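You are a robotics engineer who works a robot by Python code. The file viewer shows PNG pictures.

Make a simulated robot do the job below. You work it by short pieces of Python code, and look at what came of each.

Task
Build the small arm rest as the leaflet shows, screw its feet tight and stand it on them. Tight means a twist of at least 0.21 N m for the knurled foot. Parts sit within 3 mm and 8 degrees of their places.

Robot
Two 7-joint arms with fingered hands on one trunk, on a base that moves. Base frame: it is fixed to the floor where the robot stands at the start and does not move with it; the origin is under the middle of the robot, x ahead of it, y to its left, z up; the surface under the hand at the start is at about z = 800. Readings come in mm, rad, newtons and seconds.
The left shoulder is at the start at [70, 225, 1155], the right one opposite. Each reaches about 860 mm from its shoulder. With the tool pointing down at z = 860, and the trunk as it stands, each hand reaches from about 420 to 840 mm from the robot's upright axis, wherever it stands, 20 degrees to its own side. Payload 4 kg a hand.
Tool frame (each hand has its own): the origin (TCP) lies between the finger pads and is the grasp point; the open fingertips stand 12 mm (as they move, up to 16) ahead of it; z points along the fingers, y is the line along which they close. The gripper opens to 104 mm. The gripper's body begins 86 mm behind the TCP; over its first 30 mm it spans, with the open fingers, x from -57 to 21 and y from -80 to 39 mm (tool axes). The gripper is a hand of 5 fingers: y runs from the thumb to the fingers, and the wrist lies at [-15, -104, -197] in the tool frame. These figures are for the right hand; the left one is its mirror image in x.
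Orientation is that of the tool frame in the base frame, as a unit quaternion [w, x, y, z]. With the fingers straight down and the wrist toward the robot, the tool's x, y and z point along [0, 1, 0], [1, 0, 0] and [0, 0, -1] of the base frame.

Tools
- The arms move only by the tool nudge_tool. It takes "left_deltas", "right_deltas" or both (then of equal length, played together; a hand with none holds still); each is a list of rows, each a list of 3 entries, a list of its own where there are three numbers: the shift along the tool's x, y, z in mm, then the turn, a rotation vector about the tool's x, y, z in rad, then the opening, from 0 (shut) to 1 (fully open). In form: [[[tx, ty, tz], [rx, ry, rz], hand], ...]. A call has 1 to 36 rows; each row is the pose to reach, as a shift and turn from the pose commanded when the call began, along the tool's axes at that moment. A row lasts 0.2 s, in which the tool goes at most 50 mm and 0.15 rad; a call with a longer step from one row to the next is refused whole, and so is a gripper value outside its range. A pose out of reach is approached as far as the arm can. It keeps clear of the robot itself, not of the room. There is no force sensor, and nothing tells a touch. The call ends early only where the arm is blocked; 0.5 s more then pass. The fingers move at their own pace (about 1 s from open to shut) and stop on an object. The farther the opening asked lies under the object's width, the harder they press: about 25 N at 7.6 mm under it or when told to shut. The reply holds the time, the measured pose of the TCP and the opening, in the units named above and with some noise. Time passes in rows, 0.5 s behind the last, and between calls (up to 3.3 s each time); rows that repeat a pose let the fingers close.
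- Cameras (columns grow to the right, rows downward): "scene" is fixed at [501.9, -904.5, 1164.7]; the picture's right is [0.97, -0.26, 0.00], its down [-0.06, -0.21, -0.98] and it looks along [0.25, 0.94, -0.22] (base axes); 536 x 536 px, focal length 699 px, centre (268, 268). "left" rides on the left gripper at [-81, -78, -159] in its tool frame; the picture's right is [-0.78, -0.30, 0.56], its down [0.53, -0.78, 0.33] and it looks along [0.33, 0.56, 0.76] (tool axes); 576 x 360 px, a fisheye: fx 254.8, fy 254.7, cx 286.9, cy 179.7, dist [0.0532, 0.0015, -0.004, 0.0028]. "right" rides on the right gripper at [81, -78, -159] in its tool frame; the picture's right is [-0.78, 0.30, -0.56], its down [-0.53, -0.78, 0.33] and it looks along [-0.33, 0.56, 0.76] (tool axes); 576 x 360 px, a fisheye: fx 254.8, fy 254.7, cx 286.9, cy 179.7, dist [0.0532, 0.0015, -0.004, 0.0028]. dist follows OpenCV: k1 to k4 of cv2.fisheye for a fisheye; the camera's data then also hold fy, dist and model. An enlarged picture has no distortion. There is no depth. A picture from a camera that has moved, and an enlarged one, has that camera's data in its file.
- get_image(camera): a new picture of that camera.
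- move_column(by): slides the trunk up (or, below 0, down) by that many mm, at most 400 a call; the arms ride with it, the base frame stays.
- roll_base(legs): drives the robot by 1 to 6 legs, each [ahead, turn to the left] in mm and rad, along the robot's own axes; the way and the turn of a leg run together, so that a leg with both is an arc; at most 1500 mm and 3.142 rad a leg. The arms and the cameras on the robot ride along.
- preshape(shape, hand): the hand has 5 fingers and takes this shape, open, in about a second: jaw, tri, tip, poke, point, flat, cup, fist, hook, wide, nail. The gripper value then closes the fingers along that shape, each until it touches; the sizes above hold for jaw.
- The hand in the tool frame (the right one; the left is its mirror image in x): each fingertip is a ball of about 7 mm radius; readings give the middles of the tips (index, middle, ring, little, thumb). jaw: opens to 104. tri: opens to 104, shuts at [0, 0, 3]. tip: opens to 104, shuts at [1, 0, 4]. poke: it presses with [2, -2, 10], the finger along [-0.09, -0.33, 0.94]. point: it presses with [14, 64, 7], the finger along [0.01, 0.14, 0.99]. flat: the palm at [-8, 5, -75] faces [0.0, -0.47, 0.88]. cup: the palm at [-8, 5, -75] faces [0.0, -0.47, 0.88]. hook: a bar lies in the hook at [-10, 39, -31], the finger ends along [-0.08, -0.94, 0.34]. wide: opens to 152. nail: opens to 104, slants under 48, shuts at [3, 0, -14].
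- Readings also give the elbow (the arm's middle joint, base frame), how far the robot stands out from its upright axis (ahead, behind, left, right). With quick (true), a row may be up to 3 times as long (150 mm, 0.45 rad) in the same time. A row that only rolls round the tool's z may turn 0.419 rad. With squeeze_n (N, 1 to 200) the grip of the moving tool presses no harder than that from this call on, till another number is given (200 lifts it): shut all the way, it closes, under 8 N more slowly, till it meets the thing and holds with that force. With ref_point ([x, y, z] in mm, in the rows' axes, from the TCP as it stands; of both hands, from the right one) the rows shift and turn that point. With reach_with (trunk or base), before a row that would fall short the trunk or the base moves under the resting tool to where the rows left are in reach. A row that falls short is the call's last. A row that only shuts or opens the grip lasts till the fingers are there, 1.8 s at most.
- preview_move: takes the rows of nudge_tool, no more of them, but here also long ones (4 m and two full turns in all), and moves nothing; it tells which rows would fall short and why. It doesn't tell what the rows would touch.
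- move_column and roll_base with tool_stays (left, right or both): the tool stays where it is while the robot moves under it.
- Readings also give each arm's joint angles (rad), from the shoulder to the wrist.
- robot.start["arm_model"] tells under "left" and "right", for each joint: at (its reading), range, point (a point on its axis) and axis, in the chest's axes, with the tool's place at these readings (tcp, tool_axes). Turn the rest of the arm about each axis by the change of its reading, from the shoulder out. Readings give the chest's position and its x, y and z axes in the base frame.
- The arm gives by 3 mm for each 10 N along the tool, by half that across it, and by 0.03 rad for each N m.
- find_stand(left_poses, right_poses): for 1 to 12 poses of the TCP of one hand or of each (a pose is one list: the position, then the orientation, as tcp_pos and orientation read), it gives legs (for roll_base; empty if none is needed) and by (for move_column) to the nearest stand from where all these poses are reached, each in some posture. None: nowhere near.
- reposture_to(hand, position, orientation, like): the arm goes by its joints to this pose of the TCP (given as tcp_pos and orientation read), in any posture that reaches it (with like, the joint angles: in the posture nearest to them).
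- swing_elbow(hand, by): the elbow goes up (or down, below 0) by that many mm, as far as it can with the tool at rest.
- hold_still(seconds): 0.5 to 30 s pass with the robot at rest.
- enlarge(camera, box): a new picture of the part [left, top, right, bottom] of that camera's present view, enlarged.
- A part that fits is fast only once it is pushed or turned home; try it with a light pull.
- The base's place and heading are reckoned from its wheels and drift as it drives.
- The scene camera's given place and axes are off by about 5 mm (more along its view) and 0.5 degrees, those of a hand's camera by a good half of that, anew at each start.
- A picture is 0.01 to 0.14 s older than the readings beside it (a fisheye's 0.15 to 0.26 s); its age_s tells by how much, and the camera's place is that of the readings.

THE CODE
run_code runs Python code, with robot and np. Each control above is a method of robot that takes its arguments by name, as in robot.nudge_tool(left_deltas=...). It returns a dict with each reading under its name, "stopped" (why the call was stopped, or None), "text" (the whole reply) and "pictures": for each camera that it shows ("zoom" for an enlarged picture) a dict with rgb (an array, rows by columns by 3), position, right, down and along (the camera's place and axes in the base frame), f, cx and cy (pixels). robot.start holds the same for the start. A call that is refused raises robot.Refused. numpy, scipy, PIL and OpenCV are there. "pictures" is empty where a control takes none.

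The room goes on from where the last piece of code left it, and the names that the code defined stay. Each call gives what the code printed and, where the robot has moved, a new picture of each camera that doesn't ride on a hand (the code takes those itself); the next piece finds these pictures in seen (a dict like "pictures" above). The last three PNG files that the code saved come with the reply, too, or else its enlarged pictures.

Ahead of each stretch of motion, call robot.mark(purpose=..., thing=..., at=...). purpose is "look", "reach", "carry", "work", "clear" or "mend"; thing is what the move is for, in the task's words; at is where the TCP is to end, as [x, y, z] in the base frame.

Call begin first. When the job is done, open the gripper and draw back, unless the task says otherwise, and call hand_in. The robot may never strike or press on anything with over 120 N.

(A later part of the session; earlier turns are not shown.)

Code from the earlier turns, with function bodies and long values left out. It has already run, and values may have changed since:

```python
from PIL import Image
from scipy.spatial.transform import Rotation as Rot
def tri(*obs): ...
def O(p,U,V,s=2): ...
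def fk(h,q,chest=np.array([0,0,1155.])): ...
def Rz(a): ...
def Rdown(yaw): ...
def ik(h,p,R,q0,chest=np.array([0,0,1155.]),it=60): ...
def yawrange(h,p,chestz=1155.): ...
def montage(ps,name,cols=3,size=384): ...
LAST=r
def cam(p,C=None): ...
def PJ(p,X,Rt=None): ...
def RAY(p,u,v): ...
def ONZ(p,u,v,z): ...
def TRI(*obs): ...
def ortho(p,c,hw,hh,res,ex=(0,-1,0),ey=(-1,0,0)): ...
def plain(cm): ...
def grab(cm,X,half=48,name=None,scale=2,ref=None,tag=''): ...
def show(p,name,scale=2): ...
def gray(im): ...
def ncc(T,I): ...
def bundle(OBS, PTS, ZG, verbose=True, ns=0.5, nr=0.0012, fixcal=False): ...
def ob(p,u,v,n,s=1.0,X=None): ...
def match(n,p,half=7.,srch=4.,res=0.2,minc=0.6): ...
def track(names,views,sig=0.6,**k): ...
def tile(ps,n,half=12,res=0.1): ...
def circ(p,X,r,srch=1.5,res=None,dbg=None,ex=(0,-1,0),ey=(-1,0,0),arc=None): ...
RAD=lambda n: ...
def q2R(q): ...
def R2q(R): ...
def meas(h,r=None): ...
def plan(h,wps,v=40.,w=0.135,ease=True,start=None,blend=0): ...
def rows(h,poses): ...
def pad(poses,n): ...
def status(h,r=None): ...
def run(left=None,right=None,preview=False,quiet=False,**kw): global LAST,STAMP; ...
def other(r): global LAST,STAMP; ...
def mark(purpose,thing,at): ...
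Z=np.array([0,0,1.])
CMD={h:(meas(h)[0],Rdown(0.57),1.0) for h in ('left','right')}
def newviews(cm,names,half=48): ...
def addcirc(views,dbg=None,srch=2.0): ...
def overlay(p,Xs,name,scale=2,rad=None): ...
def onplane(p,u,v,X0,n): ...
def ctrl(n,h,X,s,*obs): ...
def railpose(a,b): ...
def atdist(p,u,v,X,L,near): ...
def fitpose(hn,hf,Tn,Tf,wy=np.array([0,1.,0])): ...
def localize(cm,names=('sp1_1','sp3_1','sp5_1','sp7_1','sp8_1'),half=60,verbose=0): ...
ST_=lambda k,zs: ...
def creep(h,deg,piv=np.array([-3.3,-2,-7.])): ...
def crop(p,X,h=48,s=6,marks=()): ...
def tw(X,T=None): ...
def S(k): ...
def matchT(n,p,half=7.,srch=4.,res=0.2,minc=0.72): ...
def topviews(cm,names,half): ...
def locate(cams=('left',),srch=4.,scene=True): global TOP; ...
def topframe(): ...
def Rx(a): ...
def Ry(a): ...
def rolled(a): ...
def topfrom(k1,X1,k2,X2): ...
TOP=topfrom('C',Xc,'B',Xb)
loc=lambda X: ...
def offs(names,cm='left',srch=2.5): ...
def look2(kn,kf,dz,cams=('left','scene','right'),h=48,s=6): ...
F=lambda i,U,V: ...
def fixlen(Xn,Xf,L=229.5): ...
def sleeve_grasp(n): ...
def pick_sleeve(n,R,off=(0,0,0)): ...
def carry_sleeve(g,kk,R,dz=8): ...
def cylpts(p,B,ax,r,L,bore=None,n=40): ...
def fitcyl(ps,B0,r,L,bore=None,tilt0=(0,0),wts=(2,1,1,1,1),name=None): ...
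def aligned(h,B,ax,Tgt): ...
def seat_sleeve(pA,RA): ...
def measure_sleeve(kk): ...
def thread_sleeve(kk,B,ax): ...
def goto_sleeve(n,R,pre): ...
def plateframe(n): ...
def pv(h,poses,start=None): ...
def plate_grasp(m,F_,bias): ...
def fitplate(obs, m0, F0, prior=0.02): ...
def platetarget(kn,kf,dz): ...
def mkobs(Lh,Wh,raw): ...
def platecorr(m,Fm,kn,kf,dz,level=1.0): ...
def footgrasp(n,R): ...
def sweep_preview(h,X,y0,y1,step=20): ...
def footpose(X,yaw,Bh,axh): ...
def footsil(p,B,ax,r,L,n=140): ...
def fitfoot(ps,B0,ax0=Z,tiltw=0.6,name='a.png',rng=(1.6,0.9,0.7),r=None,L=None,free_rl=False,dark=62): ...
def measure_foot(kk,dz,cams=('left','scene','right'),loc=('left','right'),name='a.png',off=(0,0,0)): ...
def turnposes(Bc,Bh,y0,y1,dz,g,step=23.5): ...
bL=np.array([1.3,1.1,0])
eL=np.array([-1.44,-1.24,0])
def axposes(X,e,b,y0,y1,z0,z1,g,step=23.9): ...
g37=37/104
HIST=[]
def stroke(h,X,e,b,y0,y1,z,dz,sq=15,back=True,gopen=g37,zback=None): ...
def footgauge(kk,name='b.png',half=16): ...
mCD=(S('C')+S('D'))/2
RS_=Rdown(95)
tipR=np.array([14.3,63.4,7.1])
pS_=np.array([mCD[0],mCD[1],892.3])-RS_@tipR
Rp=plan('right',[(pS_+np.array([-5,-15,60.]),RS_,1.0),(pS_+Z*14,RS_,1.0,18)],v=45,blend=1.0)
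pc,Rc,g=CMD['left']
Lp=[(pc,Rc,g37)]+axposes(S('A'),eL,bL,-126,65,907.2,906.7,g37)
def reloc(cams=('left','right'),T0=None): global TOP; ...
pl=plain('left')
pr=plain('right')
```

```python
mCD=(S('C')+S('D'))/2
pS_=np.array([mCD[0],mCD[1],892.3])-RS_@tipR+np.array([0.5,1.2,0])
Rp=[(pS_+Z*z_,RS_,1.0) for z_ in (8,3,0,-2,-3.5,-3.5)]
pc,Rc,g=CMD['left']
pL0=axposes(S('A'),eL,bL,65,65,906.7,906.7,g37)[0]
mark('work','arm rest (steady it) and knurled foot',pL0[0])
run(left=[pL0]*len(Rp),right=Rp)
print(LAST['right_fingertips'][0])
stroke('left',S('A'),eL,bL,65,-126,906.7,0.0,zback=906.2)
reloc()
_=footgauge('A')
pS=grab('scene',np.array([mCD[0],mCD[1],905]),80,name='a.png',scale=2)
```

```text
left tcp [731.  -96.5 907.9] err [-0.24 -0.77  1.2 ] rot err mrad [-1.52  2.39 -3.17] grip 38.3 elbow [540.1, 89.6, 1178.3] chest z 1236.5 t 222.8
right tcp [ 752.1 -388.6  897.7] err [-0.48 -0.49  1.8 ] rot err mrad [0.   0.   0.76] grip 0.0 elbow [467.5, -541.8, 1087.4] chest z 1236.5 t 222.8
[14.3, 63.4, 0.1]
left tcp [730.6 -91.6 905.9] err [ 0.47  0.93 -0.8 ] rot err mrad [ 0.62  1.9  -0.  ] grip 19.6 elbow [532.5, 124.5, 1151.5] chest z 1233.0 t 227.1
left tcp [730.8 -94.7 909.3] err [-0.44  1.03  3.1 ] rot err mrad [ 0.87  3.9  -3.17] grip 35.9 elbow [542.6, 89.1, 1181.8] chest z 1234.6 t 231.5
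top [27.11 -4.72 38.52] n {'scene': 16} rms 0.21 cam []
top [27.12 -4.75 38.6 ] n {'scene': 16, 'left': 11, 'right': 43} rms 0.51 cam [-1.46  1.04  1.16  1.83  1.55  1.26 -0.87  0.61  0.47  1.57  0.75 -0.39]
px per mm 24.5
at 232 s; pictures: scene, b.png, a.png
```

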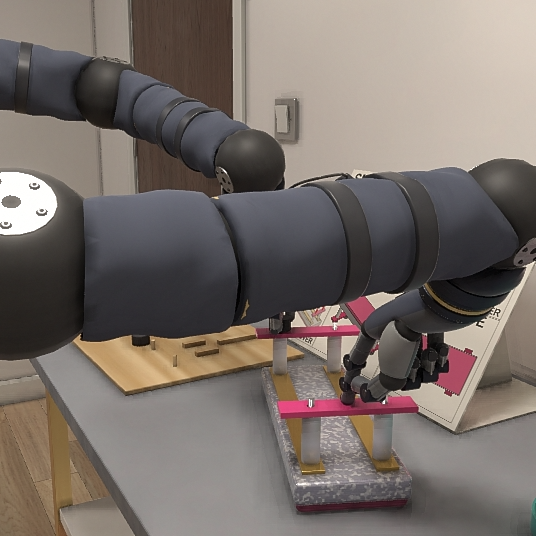

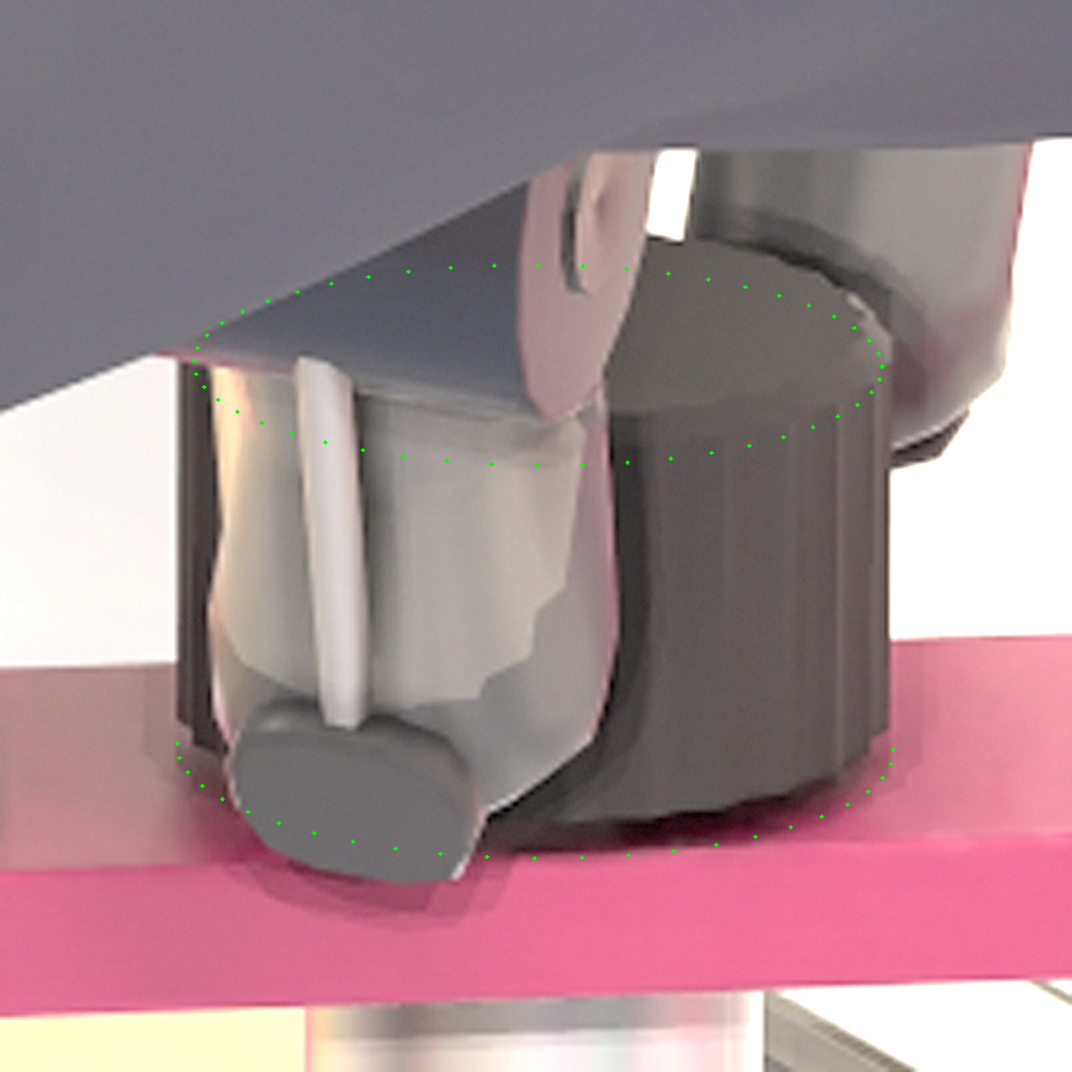

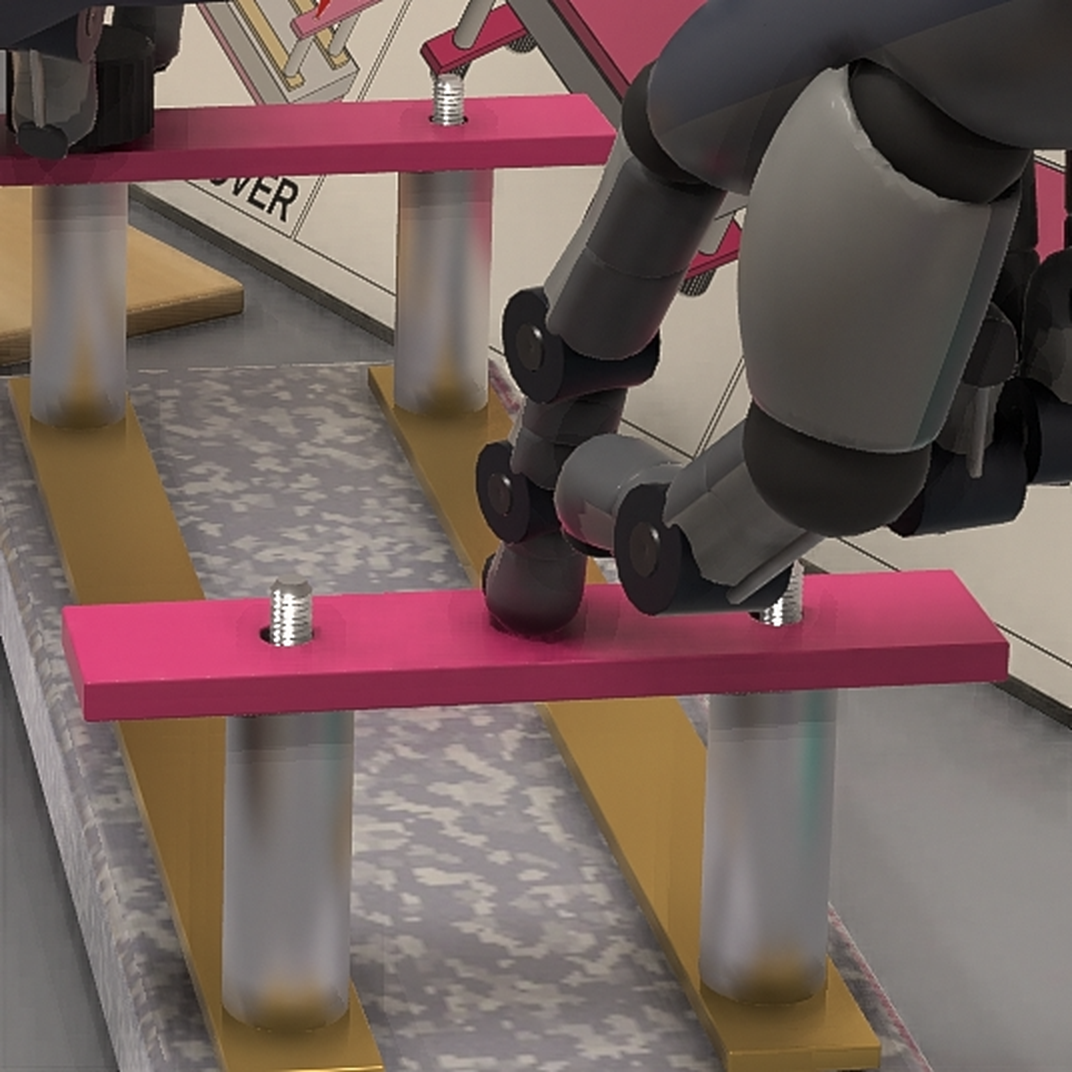

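```python
stroke('left',S('A'),eL,bL,65,-126,906.2,0.0,zback=905.7)
stroke('left',S('A'),eL,bL,65,-126,905.7,0.0,zback=905.3)
reloc()
_=footgauge('A')
print(HIST)
```

```text
left tcp [730.3 -93.1 907. ] err [-0.13  0.16  0.8 ] rot err mrad [-6.37  6.28 -0.  ] grip 19.7 elbow [530.4, 122.8, 1151.9] chest z 1237.2 t 235.4
left tcp [731.9 -95.5 905.7] err [0.35 0.96 0.  ] rot err mrad [2.39 1.52 0.73] grip 37.1 elbow [533.2, 89.4, 1141.7] chest z 1235.9 t 239.2
left tcp [728.9 -90.6 905.1] err [-1.53  2.66 -0.6 ] rot err mrad [-7.61  2.47  1.9 ] grip 20.0 elbow [528.8, 124.1, 1148.4] chest z 1236.4 t 242.7
left tcp [731.6 -95.  905.5] err [0.05 1.46 0.2 ] rot err mrad [ 3.04 -4.77 -3.17] grip 36.4 elbow [521.4, 89.7, 1113.4] chest z 1235.0 t 246.5
top [28.3  -6.26 25.57] n {'scene': 16} rms 0.23 cam []
top [28.3  -6.29 25.5 ] n {'scene': 16, 'left': 11, 'right': 45} rms 0.51 cam [-0.99  1.03  0.23  1.49  1.11  2.82 -0.89  1.37  0.47  1.5   0.78 -0.6 ]
px per mm 24.6
[('left', -126, [726.8, -90.5, 909.6], [[-10.1, 14.7, 3.8], [9.1, 17.4, 3.9], [24.4, -4.0, -66.0], [37.3, -5.3, -71.1], [-0.6, -18.0, 3.4]]), ('left', -126, [728.8, -89.4, 907.8], [[-9.3, 13.9, 4.5], [8.0, 16.5, 3.9], [24.7, -4.4, -65.6], [36.6, -5.9, -70.3], [0.2, -17.4, 1.5]]), ('left', -126, [730.6, -91.6, 905.9], [[-8.3, 16.0, 4.7], [9.1, 18.1, 3.9], [24.6, -4.4, -66.0], [36.7, -6.1, -70.8], [-0.1, -16.6, 2.5]]), ('left', -126, [730.3, -93.1, 907.0], [[-9.4, 16.7, 4.5], [8.8, 16.1, 2.9], [25.3, -3.4, -65.8], [36.6, -5.7, -70.9], [1.3, -18.5, 1.6]]), ('left', -126, [728.9, -90.6, 905.1], [[-7.8, 13.1, 3.0], [8.6, 18.9, 4.2], [25.2, -4.2, -66.4], [37.2, -5.0, -70.1], [-0.1, -15.9, 2.2]])]
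at 247 s; pictures: scene, b.png
```

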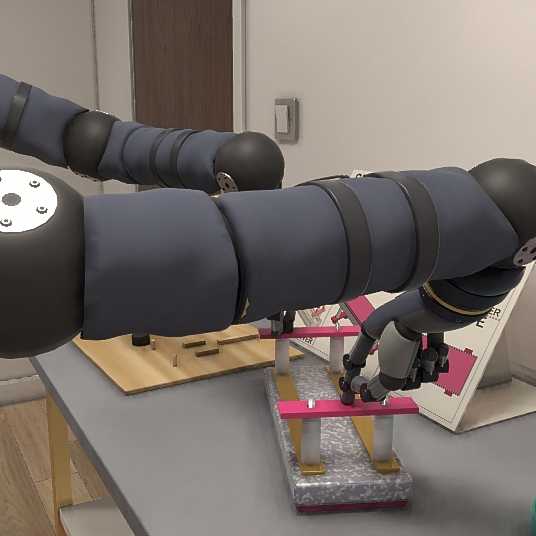

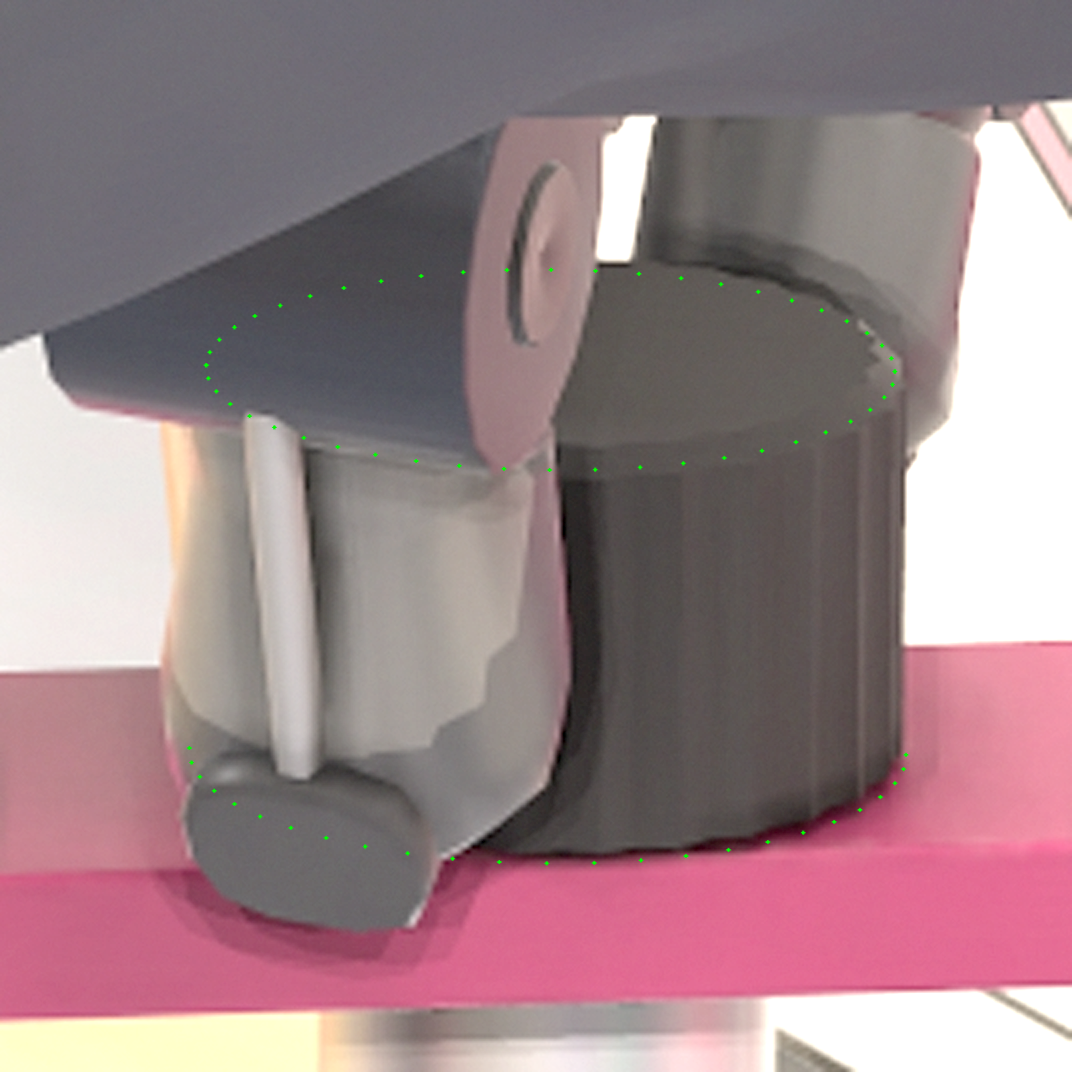

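```python
def zerr(h):
    tp,tR=meas(h)[:2]; return Rot.from_matrix(tR@CMD[h][1].T).as_rotvec()[2]*1e3
pr_,Rr_,gr_=CMD['right']
pL0=axposes(S('A'),eL,bL,65,65,906.3,906.3,g37)[0]
run(left=[pL0],right=[(pr_-2*Z,Rr_,gr_)],quiet=True)
XA=S('A').copy()
P_=[(pL0[0],pL0[1],0.0)]+axposes(XA,eL,bL,65,-20,906.3,906.1,0.0,step=18)
run(left=P_+[P_[-1]]*2,squeeze_n=28)
print(zerr('left'),LAST['left_fingertips'])
TS=[]
def snap(kk,h='left'):
    a=grab(h,S(kk)+0*Z,32); b=grab('scene',S(kk),20); TS.append((a,b)); return a,b
def bright(p,mx=150.): return (255*np.clip(p['rgb']/mx,0,1)**0.75).astype(np.uint8)
a,b=snap('A'); montage([bright(a),bright(b)],'a.png',2,576)
```

```text
left tcp [732.  -96.4 906.3] err [-0.09  0.67  0.2 ] rot err mrad [ 2.78 -0.49 -1.92] grip 17.5 elbow [493.7, 225.9, 1155.5] chest z 1235.5 t 249.7
-1.9164134713087646 [[-8.8, 15.4, 4.1], [9.5, 17.0, 4.0], [24.7, -4.4, -65.3], [37.5, -5.5, -70.0], [-0.9, -17.3, 2.2]]
at 250 s; pictures: scene, a.png
```

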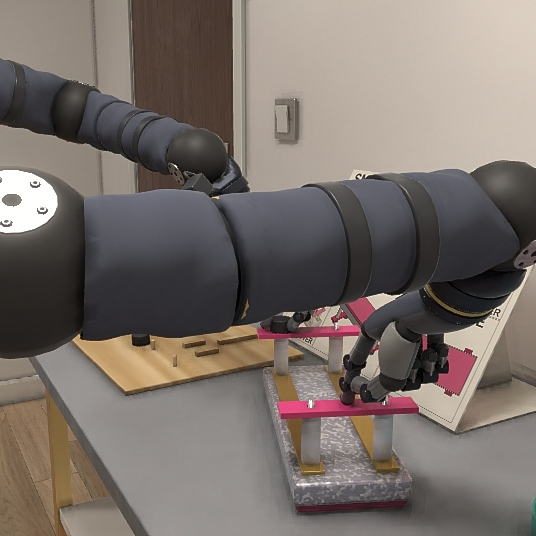

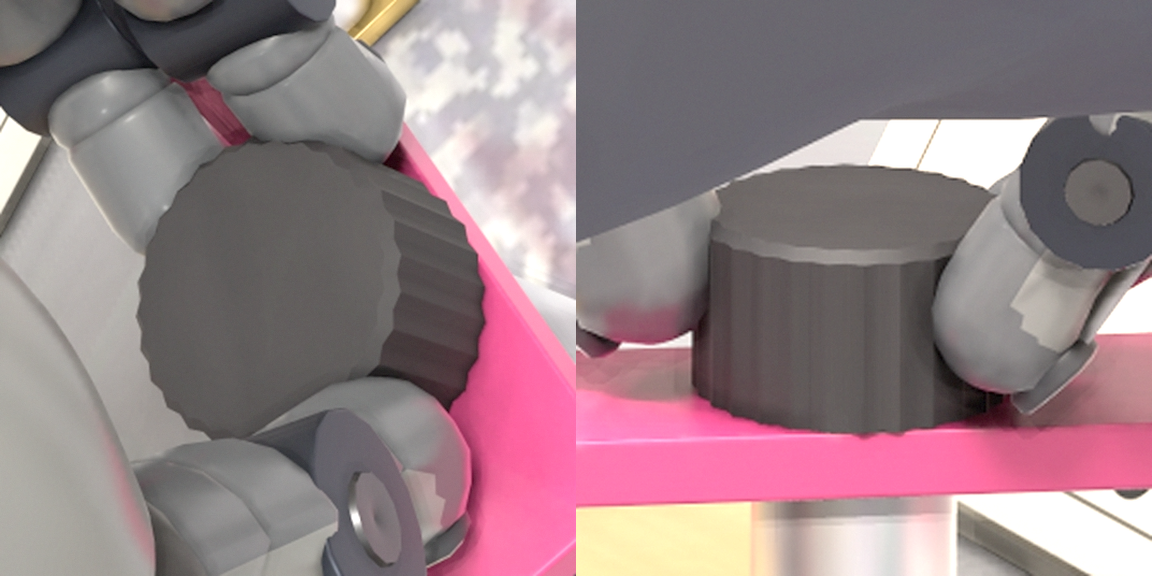

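```python
def tstep(h,X,e,b,y0,y1,kk,sq=None,step=13):
    z=CMD[h][0][2]
    P_=axposes(X,e,b,y0,y1,z,z,0.0,step=step)
    kw={} if sq is None else dict(squeeze_n=sq)
    run(**{h:P_+[P_[-1]]*2},**kw)
    print('yaw',y1,'zerr',round(zerr(h),1),[LAST[h+'_fingertips'][i] for i in (0,1,4)])
    return snap(kk,h)
ims=[]
a,b=tstep('left',XA,eL,bL,-20,-57.5,'A'); ims+=[bright(a),bright(b)]
locate(())
montage(ims,'a.png',2,576)
```

```text
left tcp [731.3 -95.2 906.1] err [-0.58  0.79  0.  ] rot err mrad [1.92 0.56 4.76] grip 17.0 elbow [494.4, 233.2, 1173.5] chest z 1234.3 t 251.3
yaw -57.5 zerr 4.8 [[-8.8, 15.4, 4.1], [9.5, 17.0, 4.0], [1.6, -17.4, 2.1]]
top [28.6  -5.62 23.99] n {'scene': 16} rms 0.19 cam []
at 251 s; pictures: scene, a.png
```

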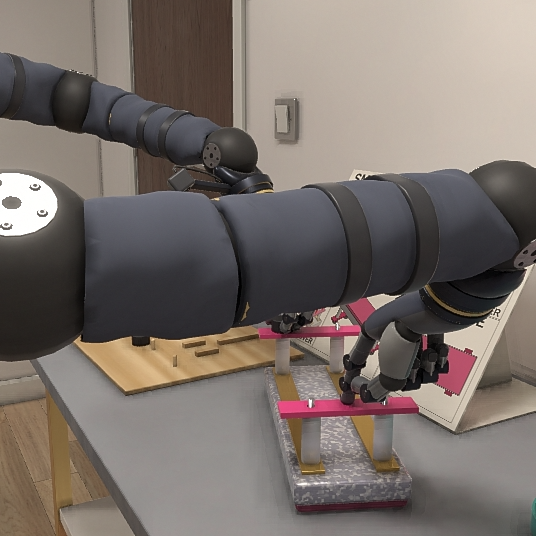

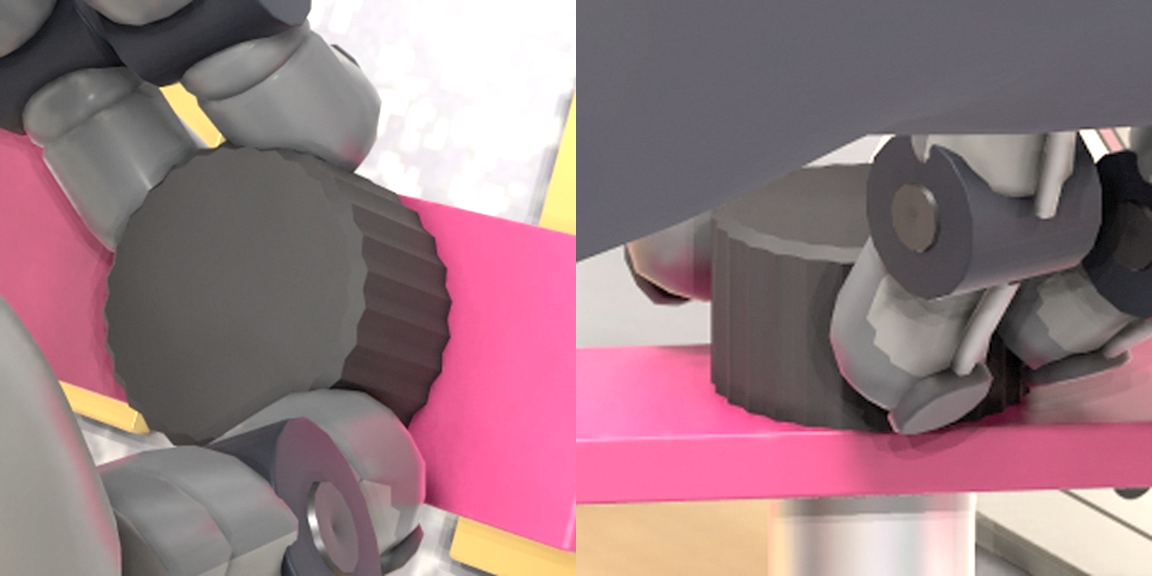

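```python
a,b=tstep('left',XA,eL,bL,-57.5,-80,'A',step=8); ims+=[bright(a),bright(b)]
locate(())
montage(ims,'a.png',2,576)
```

```text
left tcp [731.8 -94.9 906.9] err [-0.29  0.47  0.8 ] rot err mrad [-4.68  7.62  1.72] grip 17.0 elbow [501.5, 215.0, 1154.5] chest z 1233.2 t 252.3
yaw -80 zerr 1.7 [[-7.7, 14.0, 3.8], [10.7, 17.3, 3.9], [1.6, -17.4, 2.1]]
top [28.82 -5.56 22.71] n {'scene': 16} rms 0.19 cam []
at 252 s; pictures: scene, a.png
```

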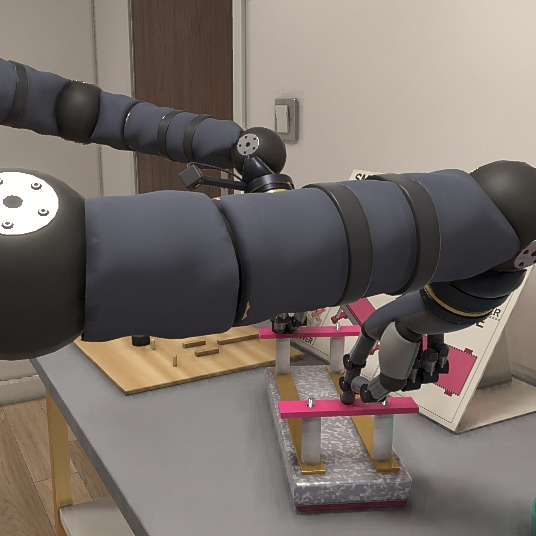

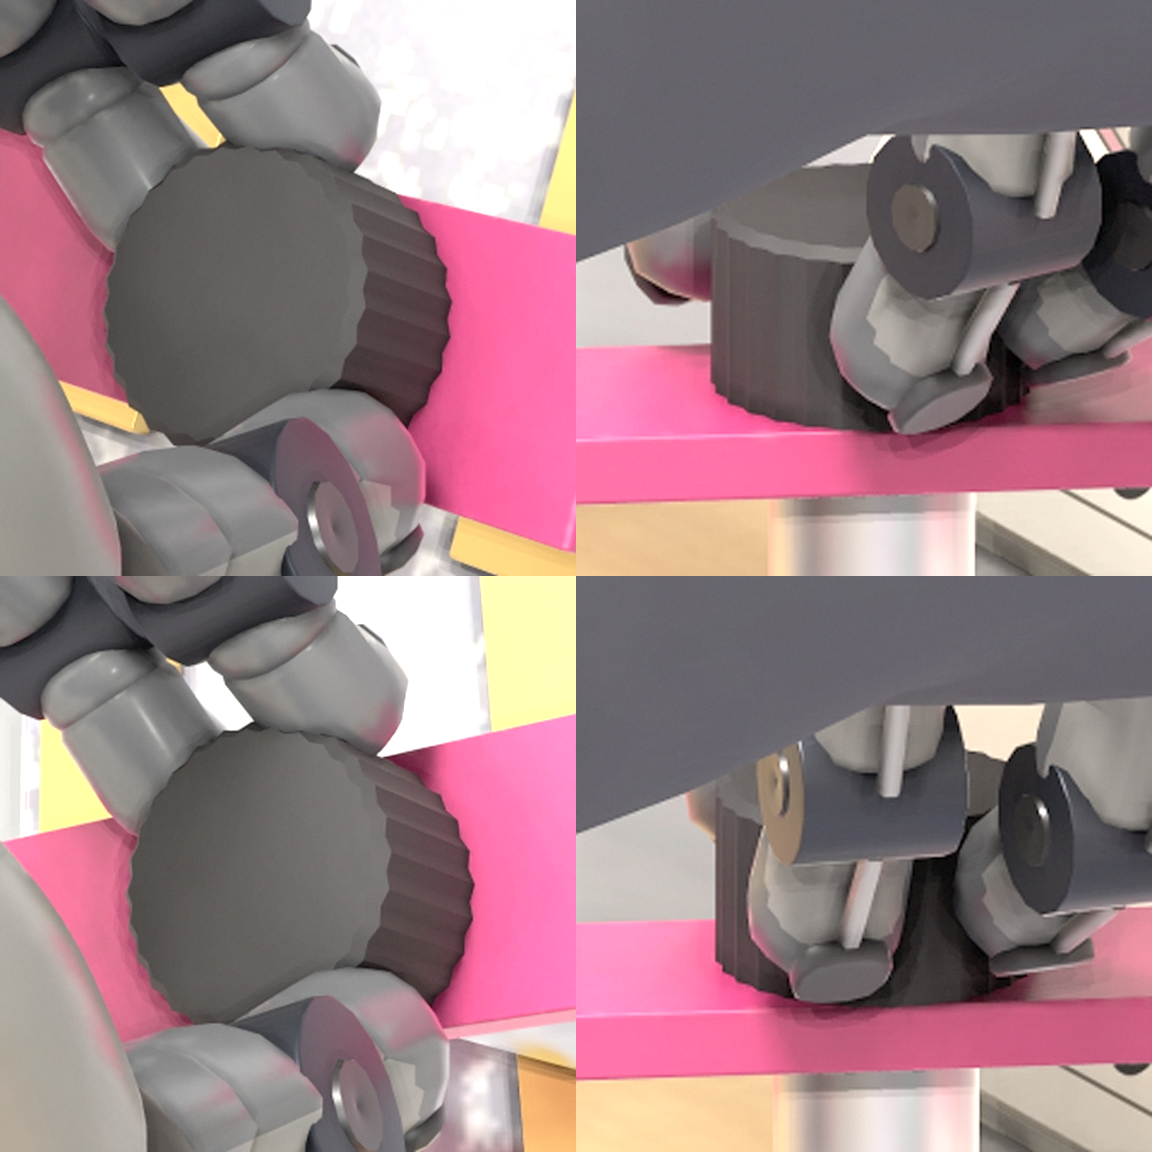

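```python
ims=ims[-2:]
a,b=tstep('left',XA,eL,bL,-80,-102.5,'A',step=8); ims+=[bright(a),bright(b)]
locate(())
montage(ims,'a.png',2,576)
```

```text
left tcp [732.  -94.4 906.8] err [-0.53  0.47  0.7 ] rot err mrad [0.  0.  3.7] grip 16.9 elbow [517.5, 179.8, 1153.0] chest z 1233.0 t 253.6
yaw -102.5 zerr 3.7 [[-7.7, 14.0, 3.8], [11.3, 16.0, 4.2], [-0.6, -17.9, 2.0]]
top [28.71 -5.84 23.7 ] n {'scene': 16} rms 0.16 cam []
at 254 s; pictures: scene, a.png
```

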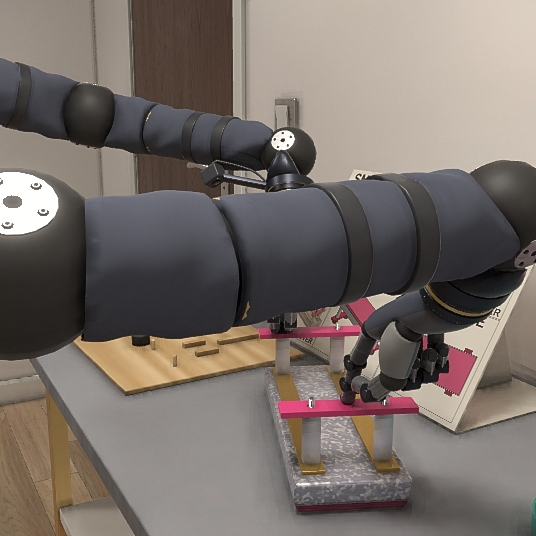

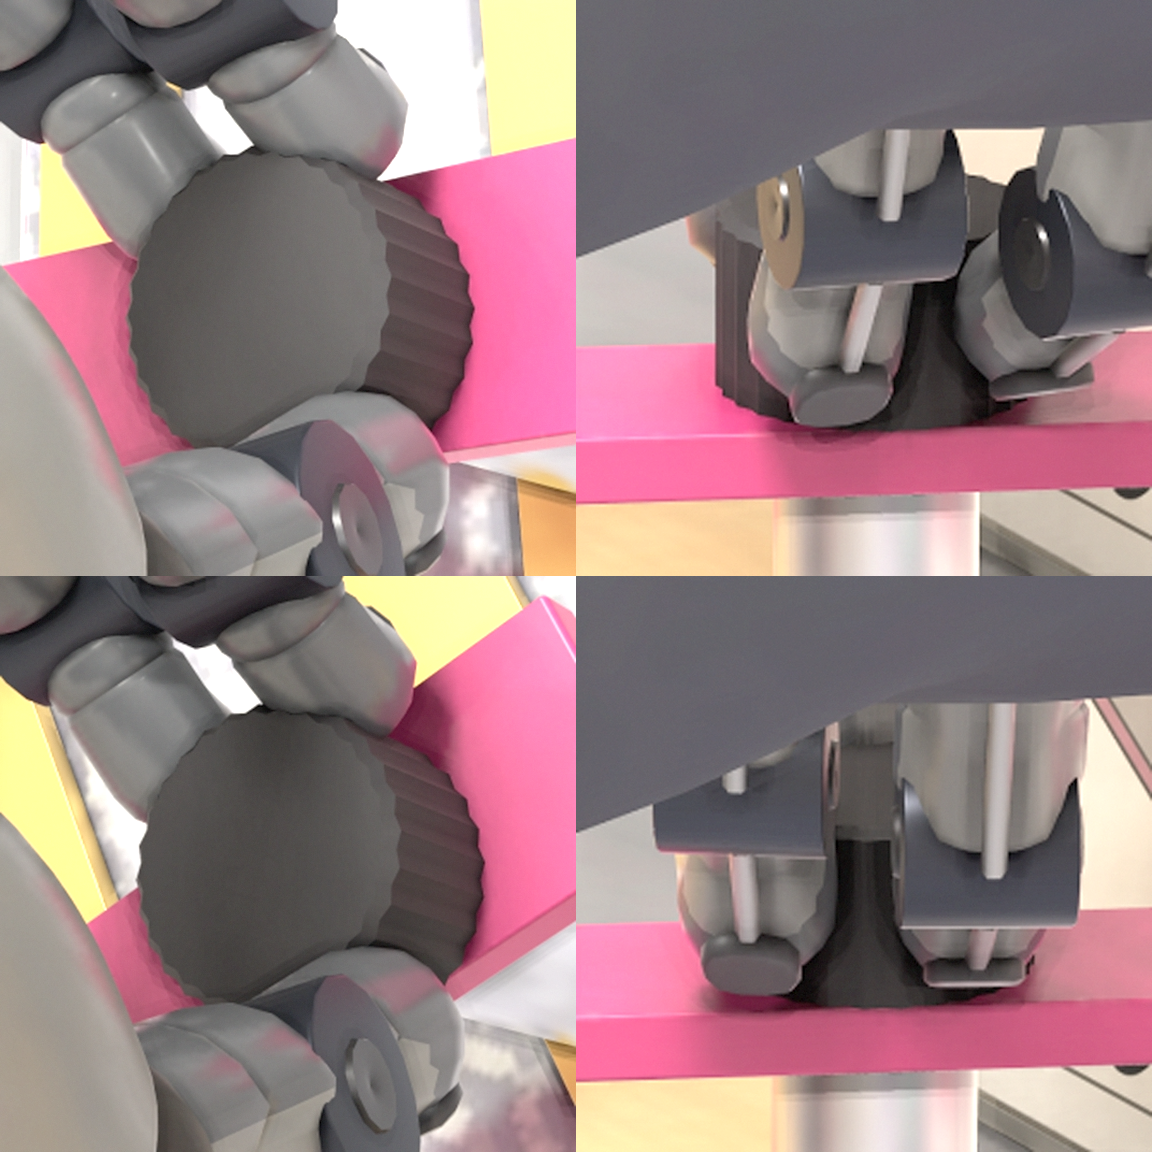

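```python
ims=ims[-2:]
a,b=tstep('left',XA,eL,bL,-102.5,-125,'A',step=8); ims+=[bright(a),bright(b)]
locate(())
montage(ims,'a.png',2,576)
```

```text
left tcp [733.1 -95.5 907.6] err [-0.03 -0.92  1.5 ] rot err mrad [ 3.81 -1.2   1.52] grip 16.9 elbow [534.2, 125.5, 1156.7] chest z 1233.0 t 255.4
yaw -125 zerr 1.5 [[-7.7, 14.0, 3.8], [11.3, 16.0, 4.2], [0.0, -17.3, 1.8]]
top [29.05 -5.97 23.69] n {'scene': 16} rms 1.36 cam []
at 255 s; pictures: scene, a.png
```

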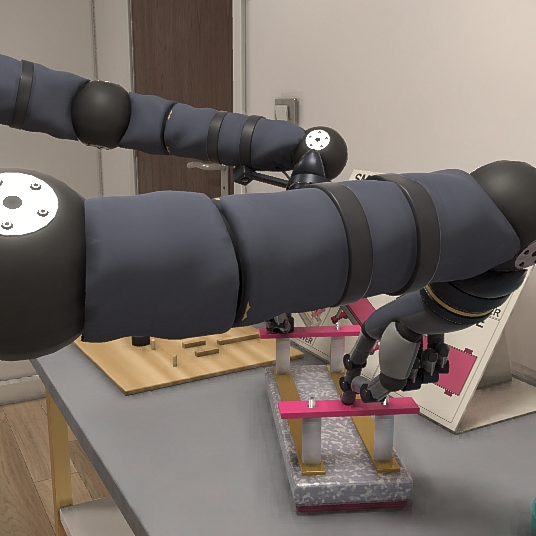

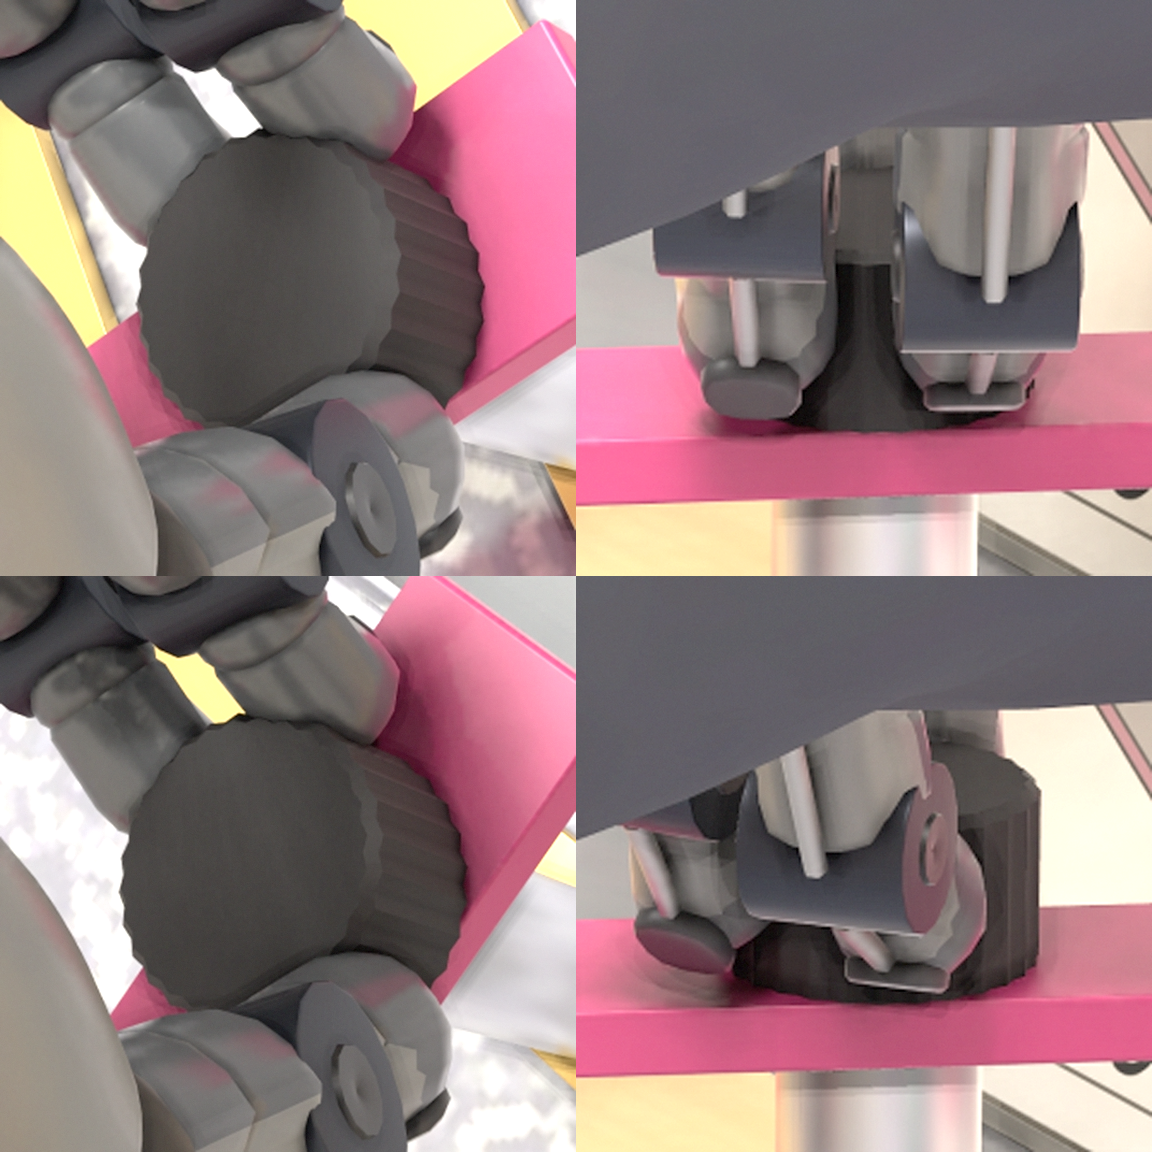

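```python
pc,Rc,g=CMD['left']
XA=S('A').copy()
P_=[(pc-0.5*Z,Rc,g37)]+axposes(XA,eL,bL,-125,40,905.8,906.2,g37,step=21)
run(left=P_+[P_[-1]])
reloc()
_=footgauge('A')
```

```text
left tcp [732.5 -98.4 907.8] err [-2.02 -0.83  1.6 ] rot err mrad [ 5.31  1.93 -2.76] grip 38.1 elbow [527.1, 127.0, 1136.4] chest z 1233.8 t 259.5
top [28.9  -6.44 22.95] n {'scene': 16} rms 0.18 cam []
top [28.91 -6.44 22.92] n {'scene': 16, 'left': 21, 'right': 43} rms 0.51 cam [-0.53  0.55  2.53  0.41  0.55  1.83 -0.85 -0.28 -0.12  0.86  0.76 -0.47]
px per mm 24.6
at 260 s; pictures: scene, b.png
```

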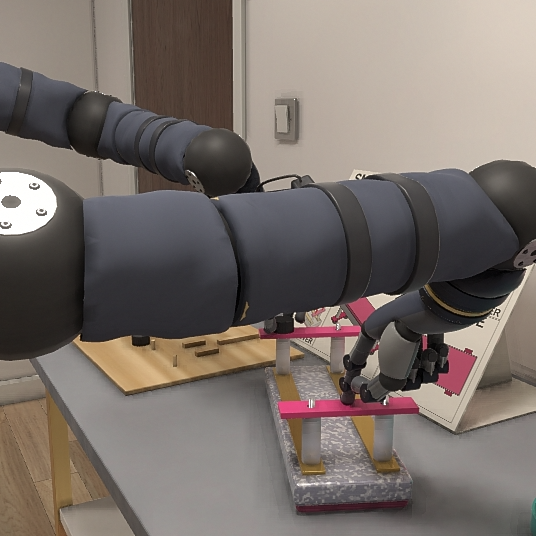

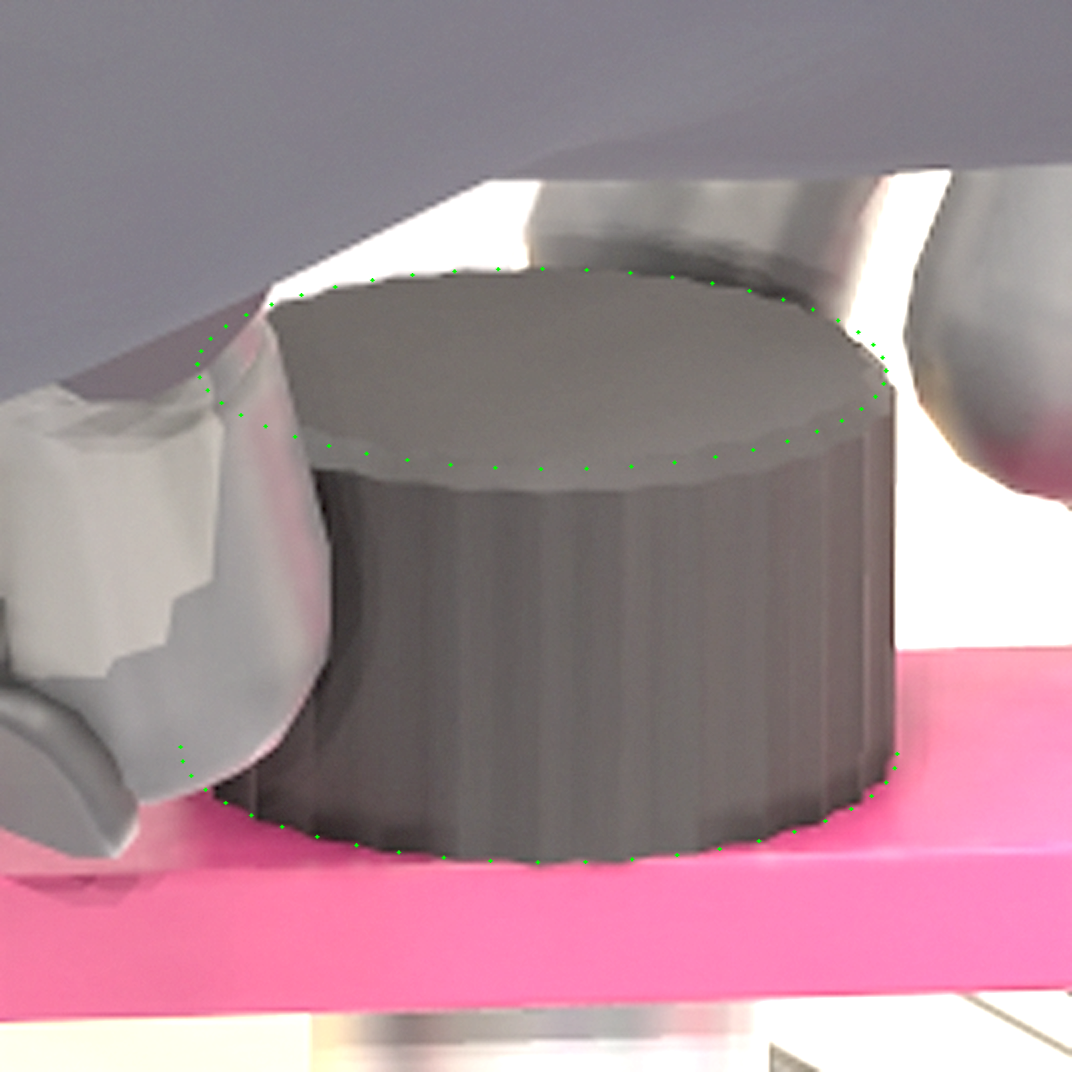

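```python
XA=S('A').copy()
pc,Rc,g=CMD['left']
pc=axposes(XA,eL,bL,40,40,905.6,905.6,0)[0][0]
run(left=[(pc,Rc,g37),(pc,Rc,0.0),(pc,Rc,0.0)],squeeze_n=28)
print('zerr',zerr('left'),[LAST['left_fingertips'][i] for i in (0,1,4)])
a,b=snap('A'); ims=[bright(a),bright(b)]
a,b=tstep('left',XA,eL,bL,40,17.5,'A',step=8); ims+=[bright(a),bright(b)]
locate(())
montage(ims,'a.png',2,576)
```

```text
left tcp [733.7 -98.6 906.1] err [-0.77 -0.57  0.5 ] rot err mrad [ 3.5   2.78 -2.76] grip 20.5 elbow [525.4, 130.6, 1139.2] chest z 1233.8 t 261.4
zerr -2.7638637949253178 [[-9.3, 17.3, 4.3], [8.9, 18.1, 3.5], [-0.5, -17.4, 2.8]]
left tcp [733.1 -96.9 905.8] err [-0.72  0.99  0.2 ] rot err mrad [0.75 4.41 1.16] grip 18.0 elbow [517.4, 174.1, 1152.3] chest z 1235.7 t 263.3
yaw 17.5 zerr 1.2 [[-9.6, 17.7, 4.2], [8.9, 18.1, 3.5], [-2.1, -16.2, 2.9]]
top [29.34 -6.53 19.64] n {'scene': 18} rms 0.34 cam []
at 263 s; pictures: scene, a.png
```

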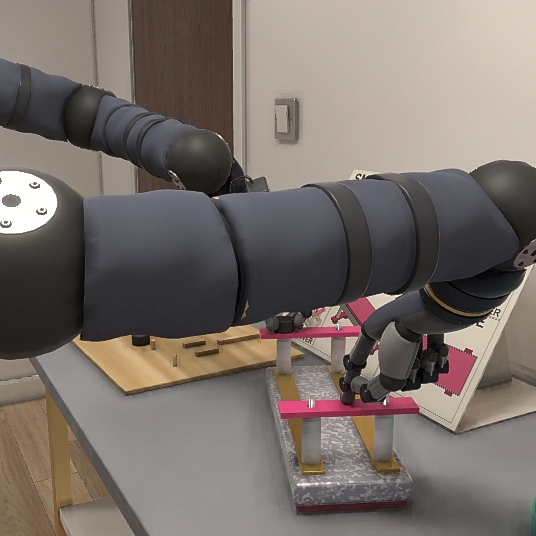

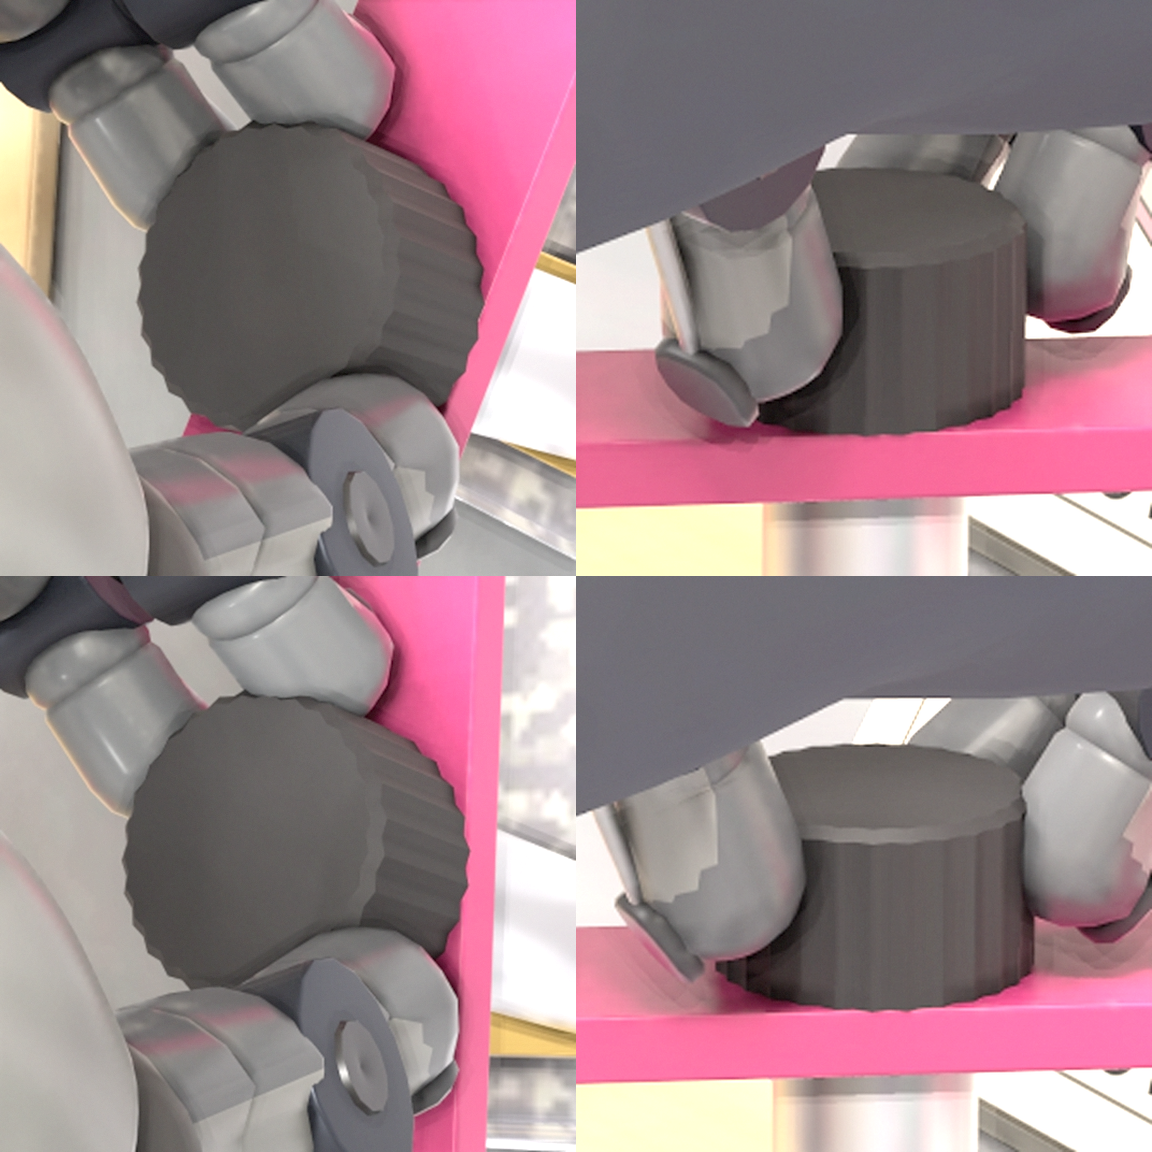

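```python
ims=ims[-2:]
a,b=tstep('left',XA,eL,bL,17.5,-20,'A',step=10); ims+=[bright(a),bright(b)]
locate(())
montage(ims,'a.png',2,576)
```

```text
left tcp [733.8 -96.4 905.6] err [0.8  0.77 0.  ] rot err mrad [ 2.29 -3.28  0.87] grip 18.7 elbow [499.0, 223.9, 1166.0] chest z 1235.0 t 264.6
yaw -20 zerr 0.9 [[-10.5, 15.8, 3.0], [8.9, 18.1, 3.5], [-0.9, -16.0, 3.1]]
top [29.35 -6.55 19.58] n {'scene': 18} rms 0.33 cam []
at 265 s; pictures: scene, a.png
```

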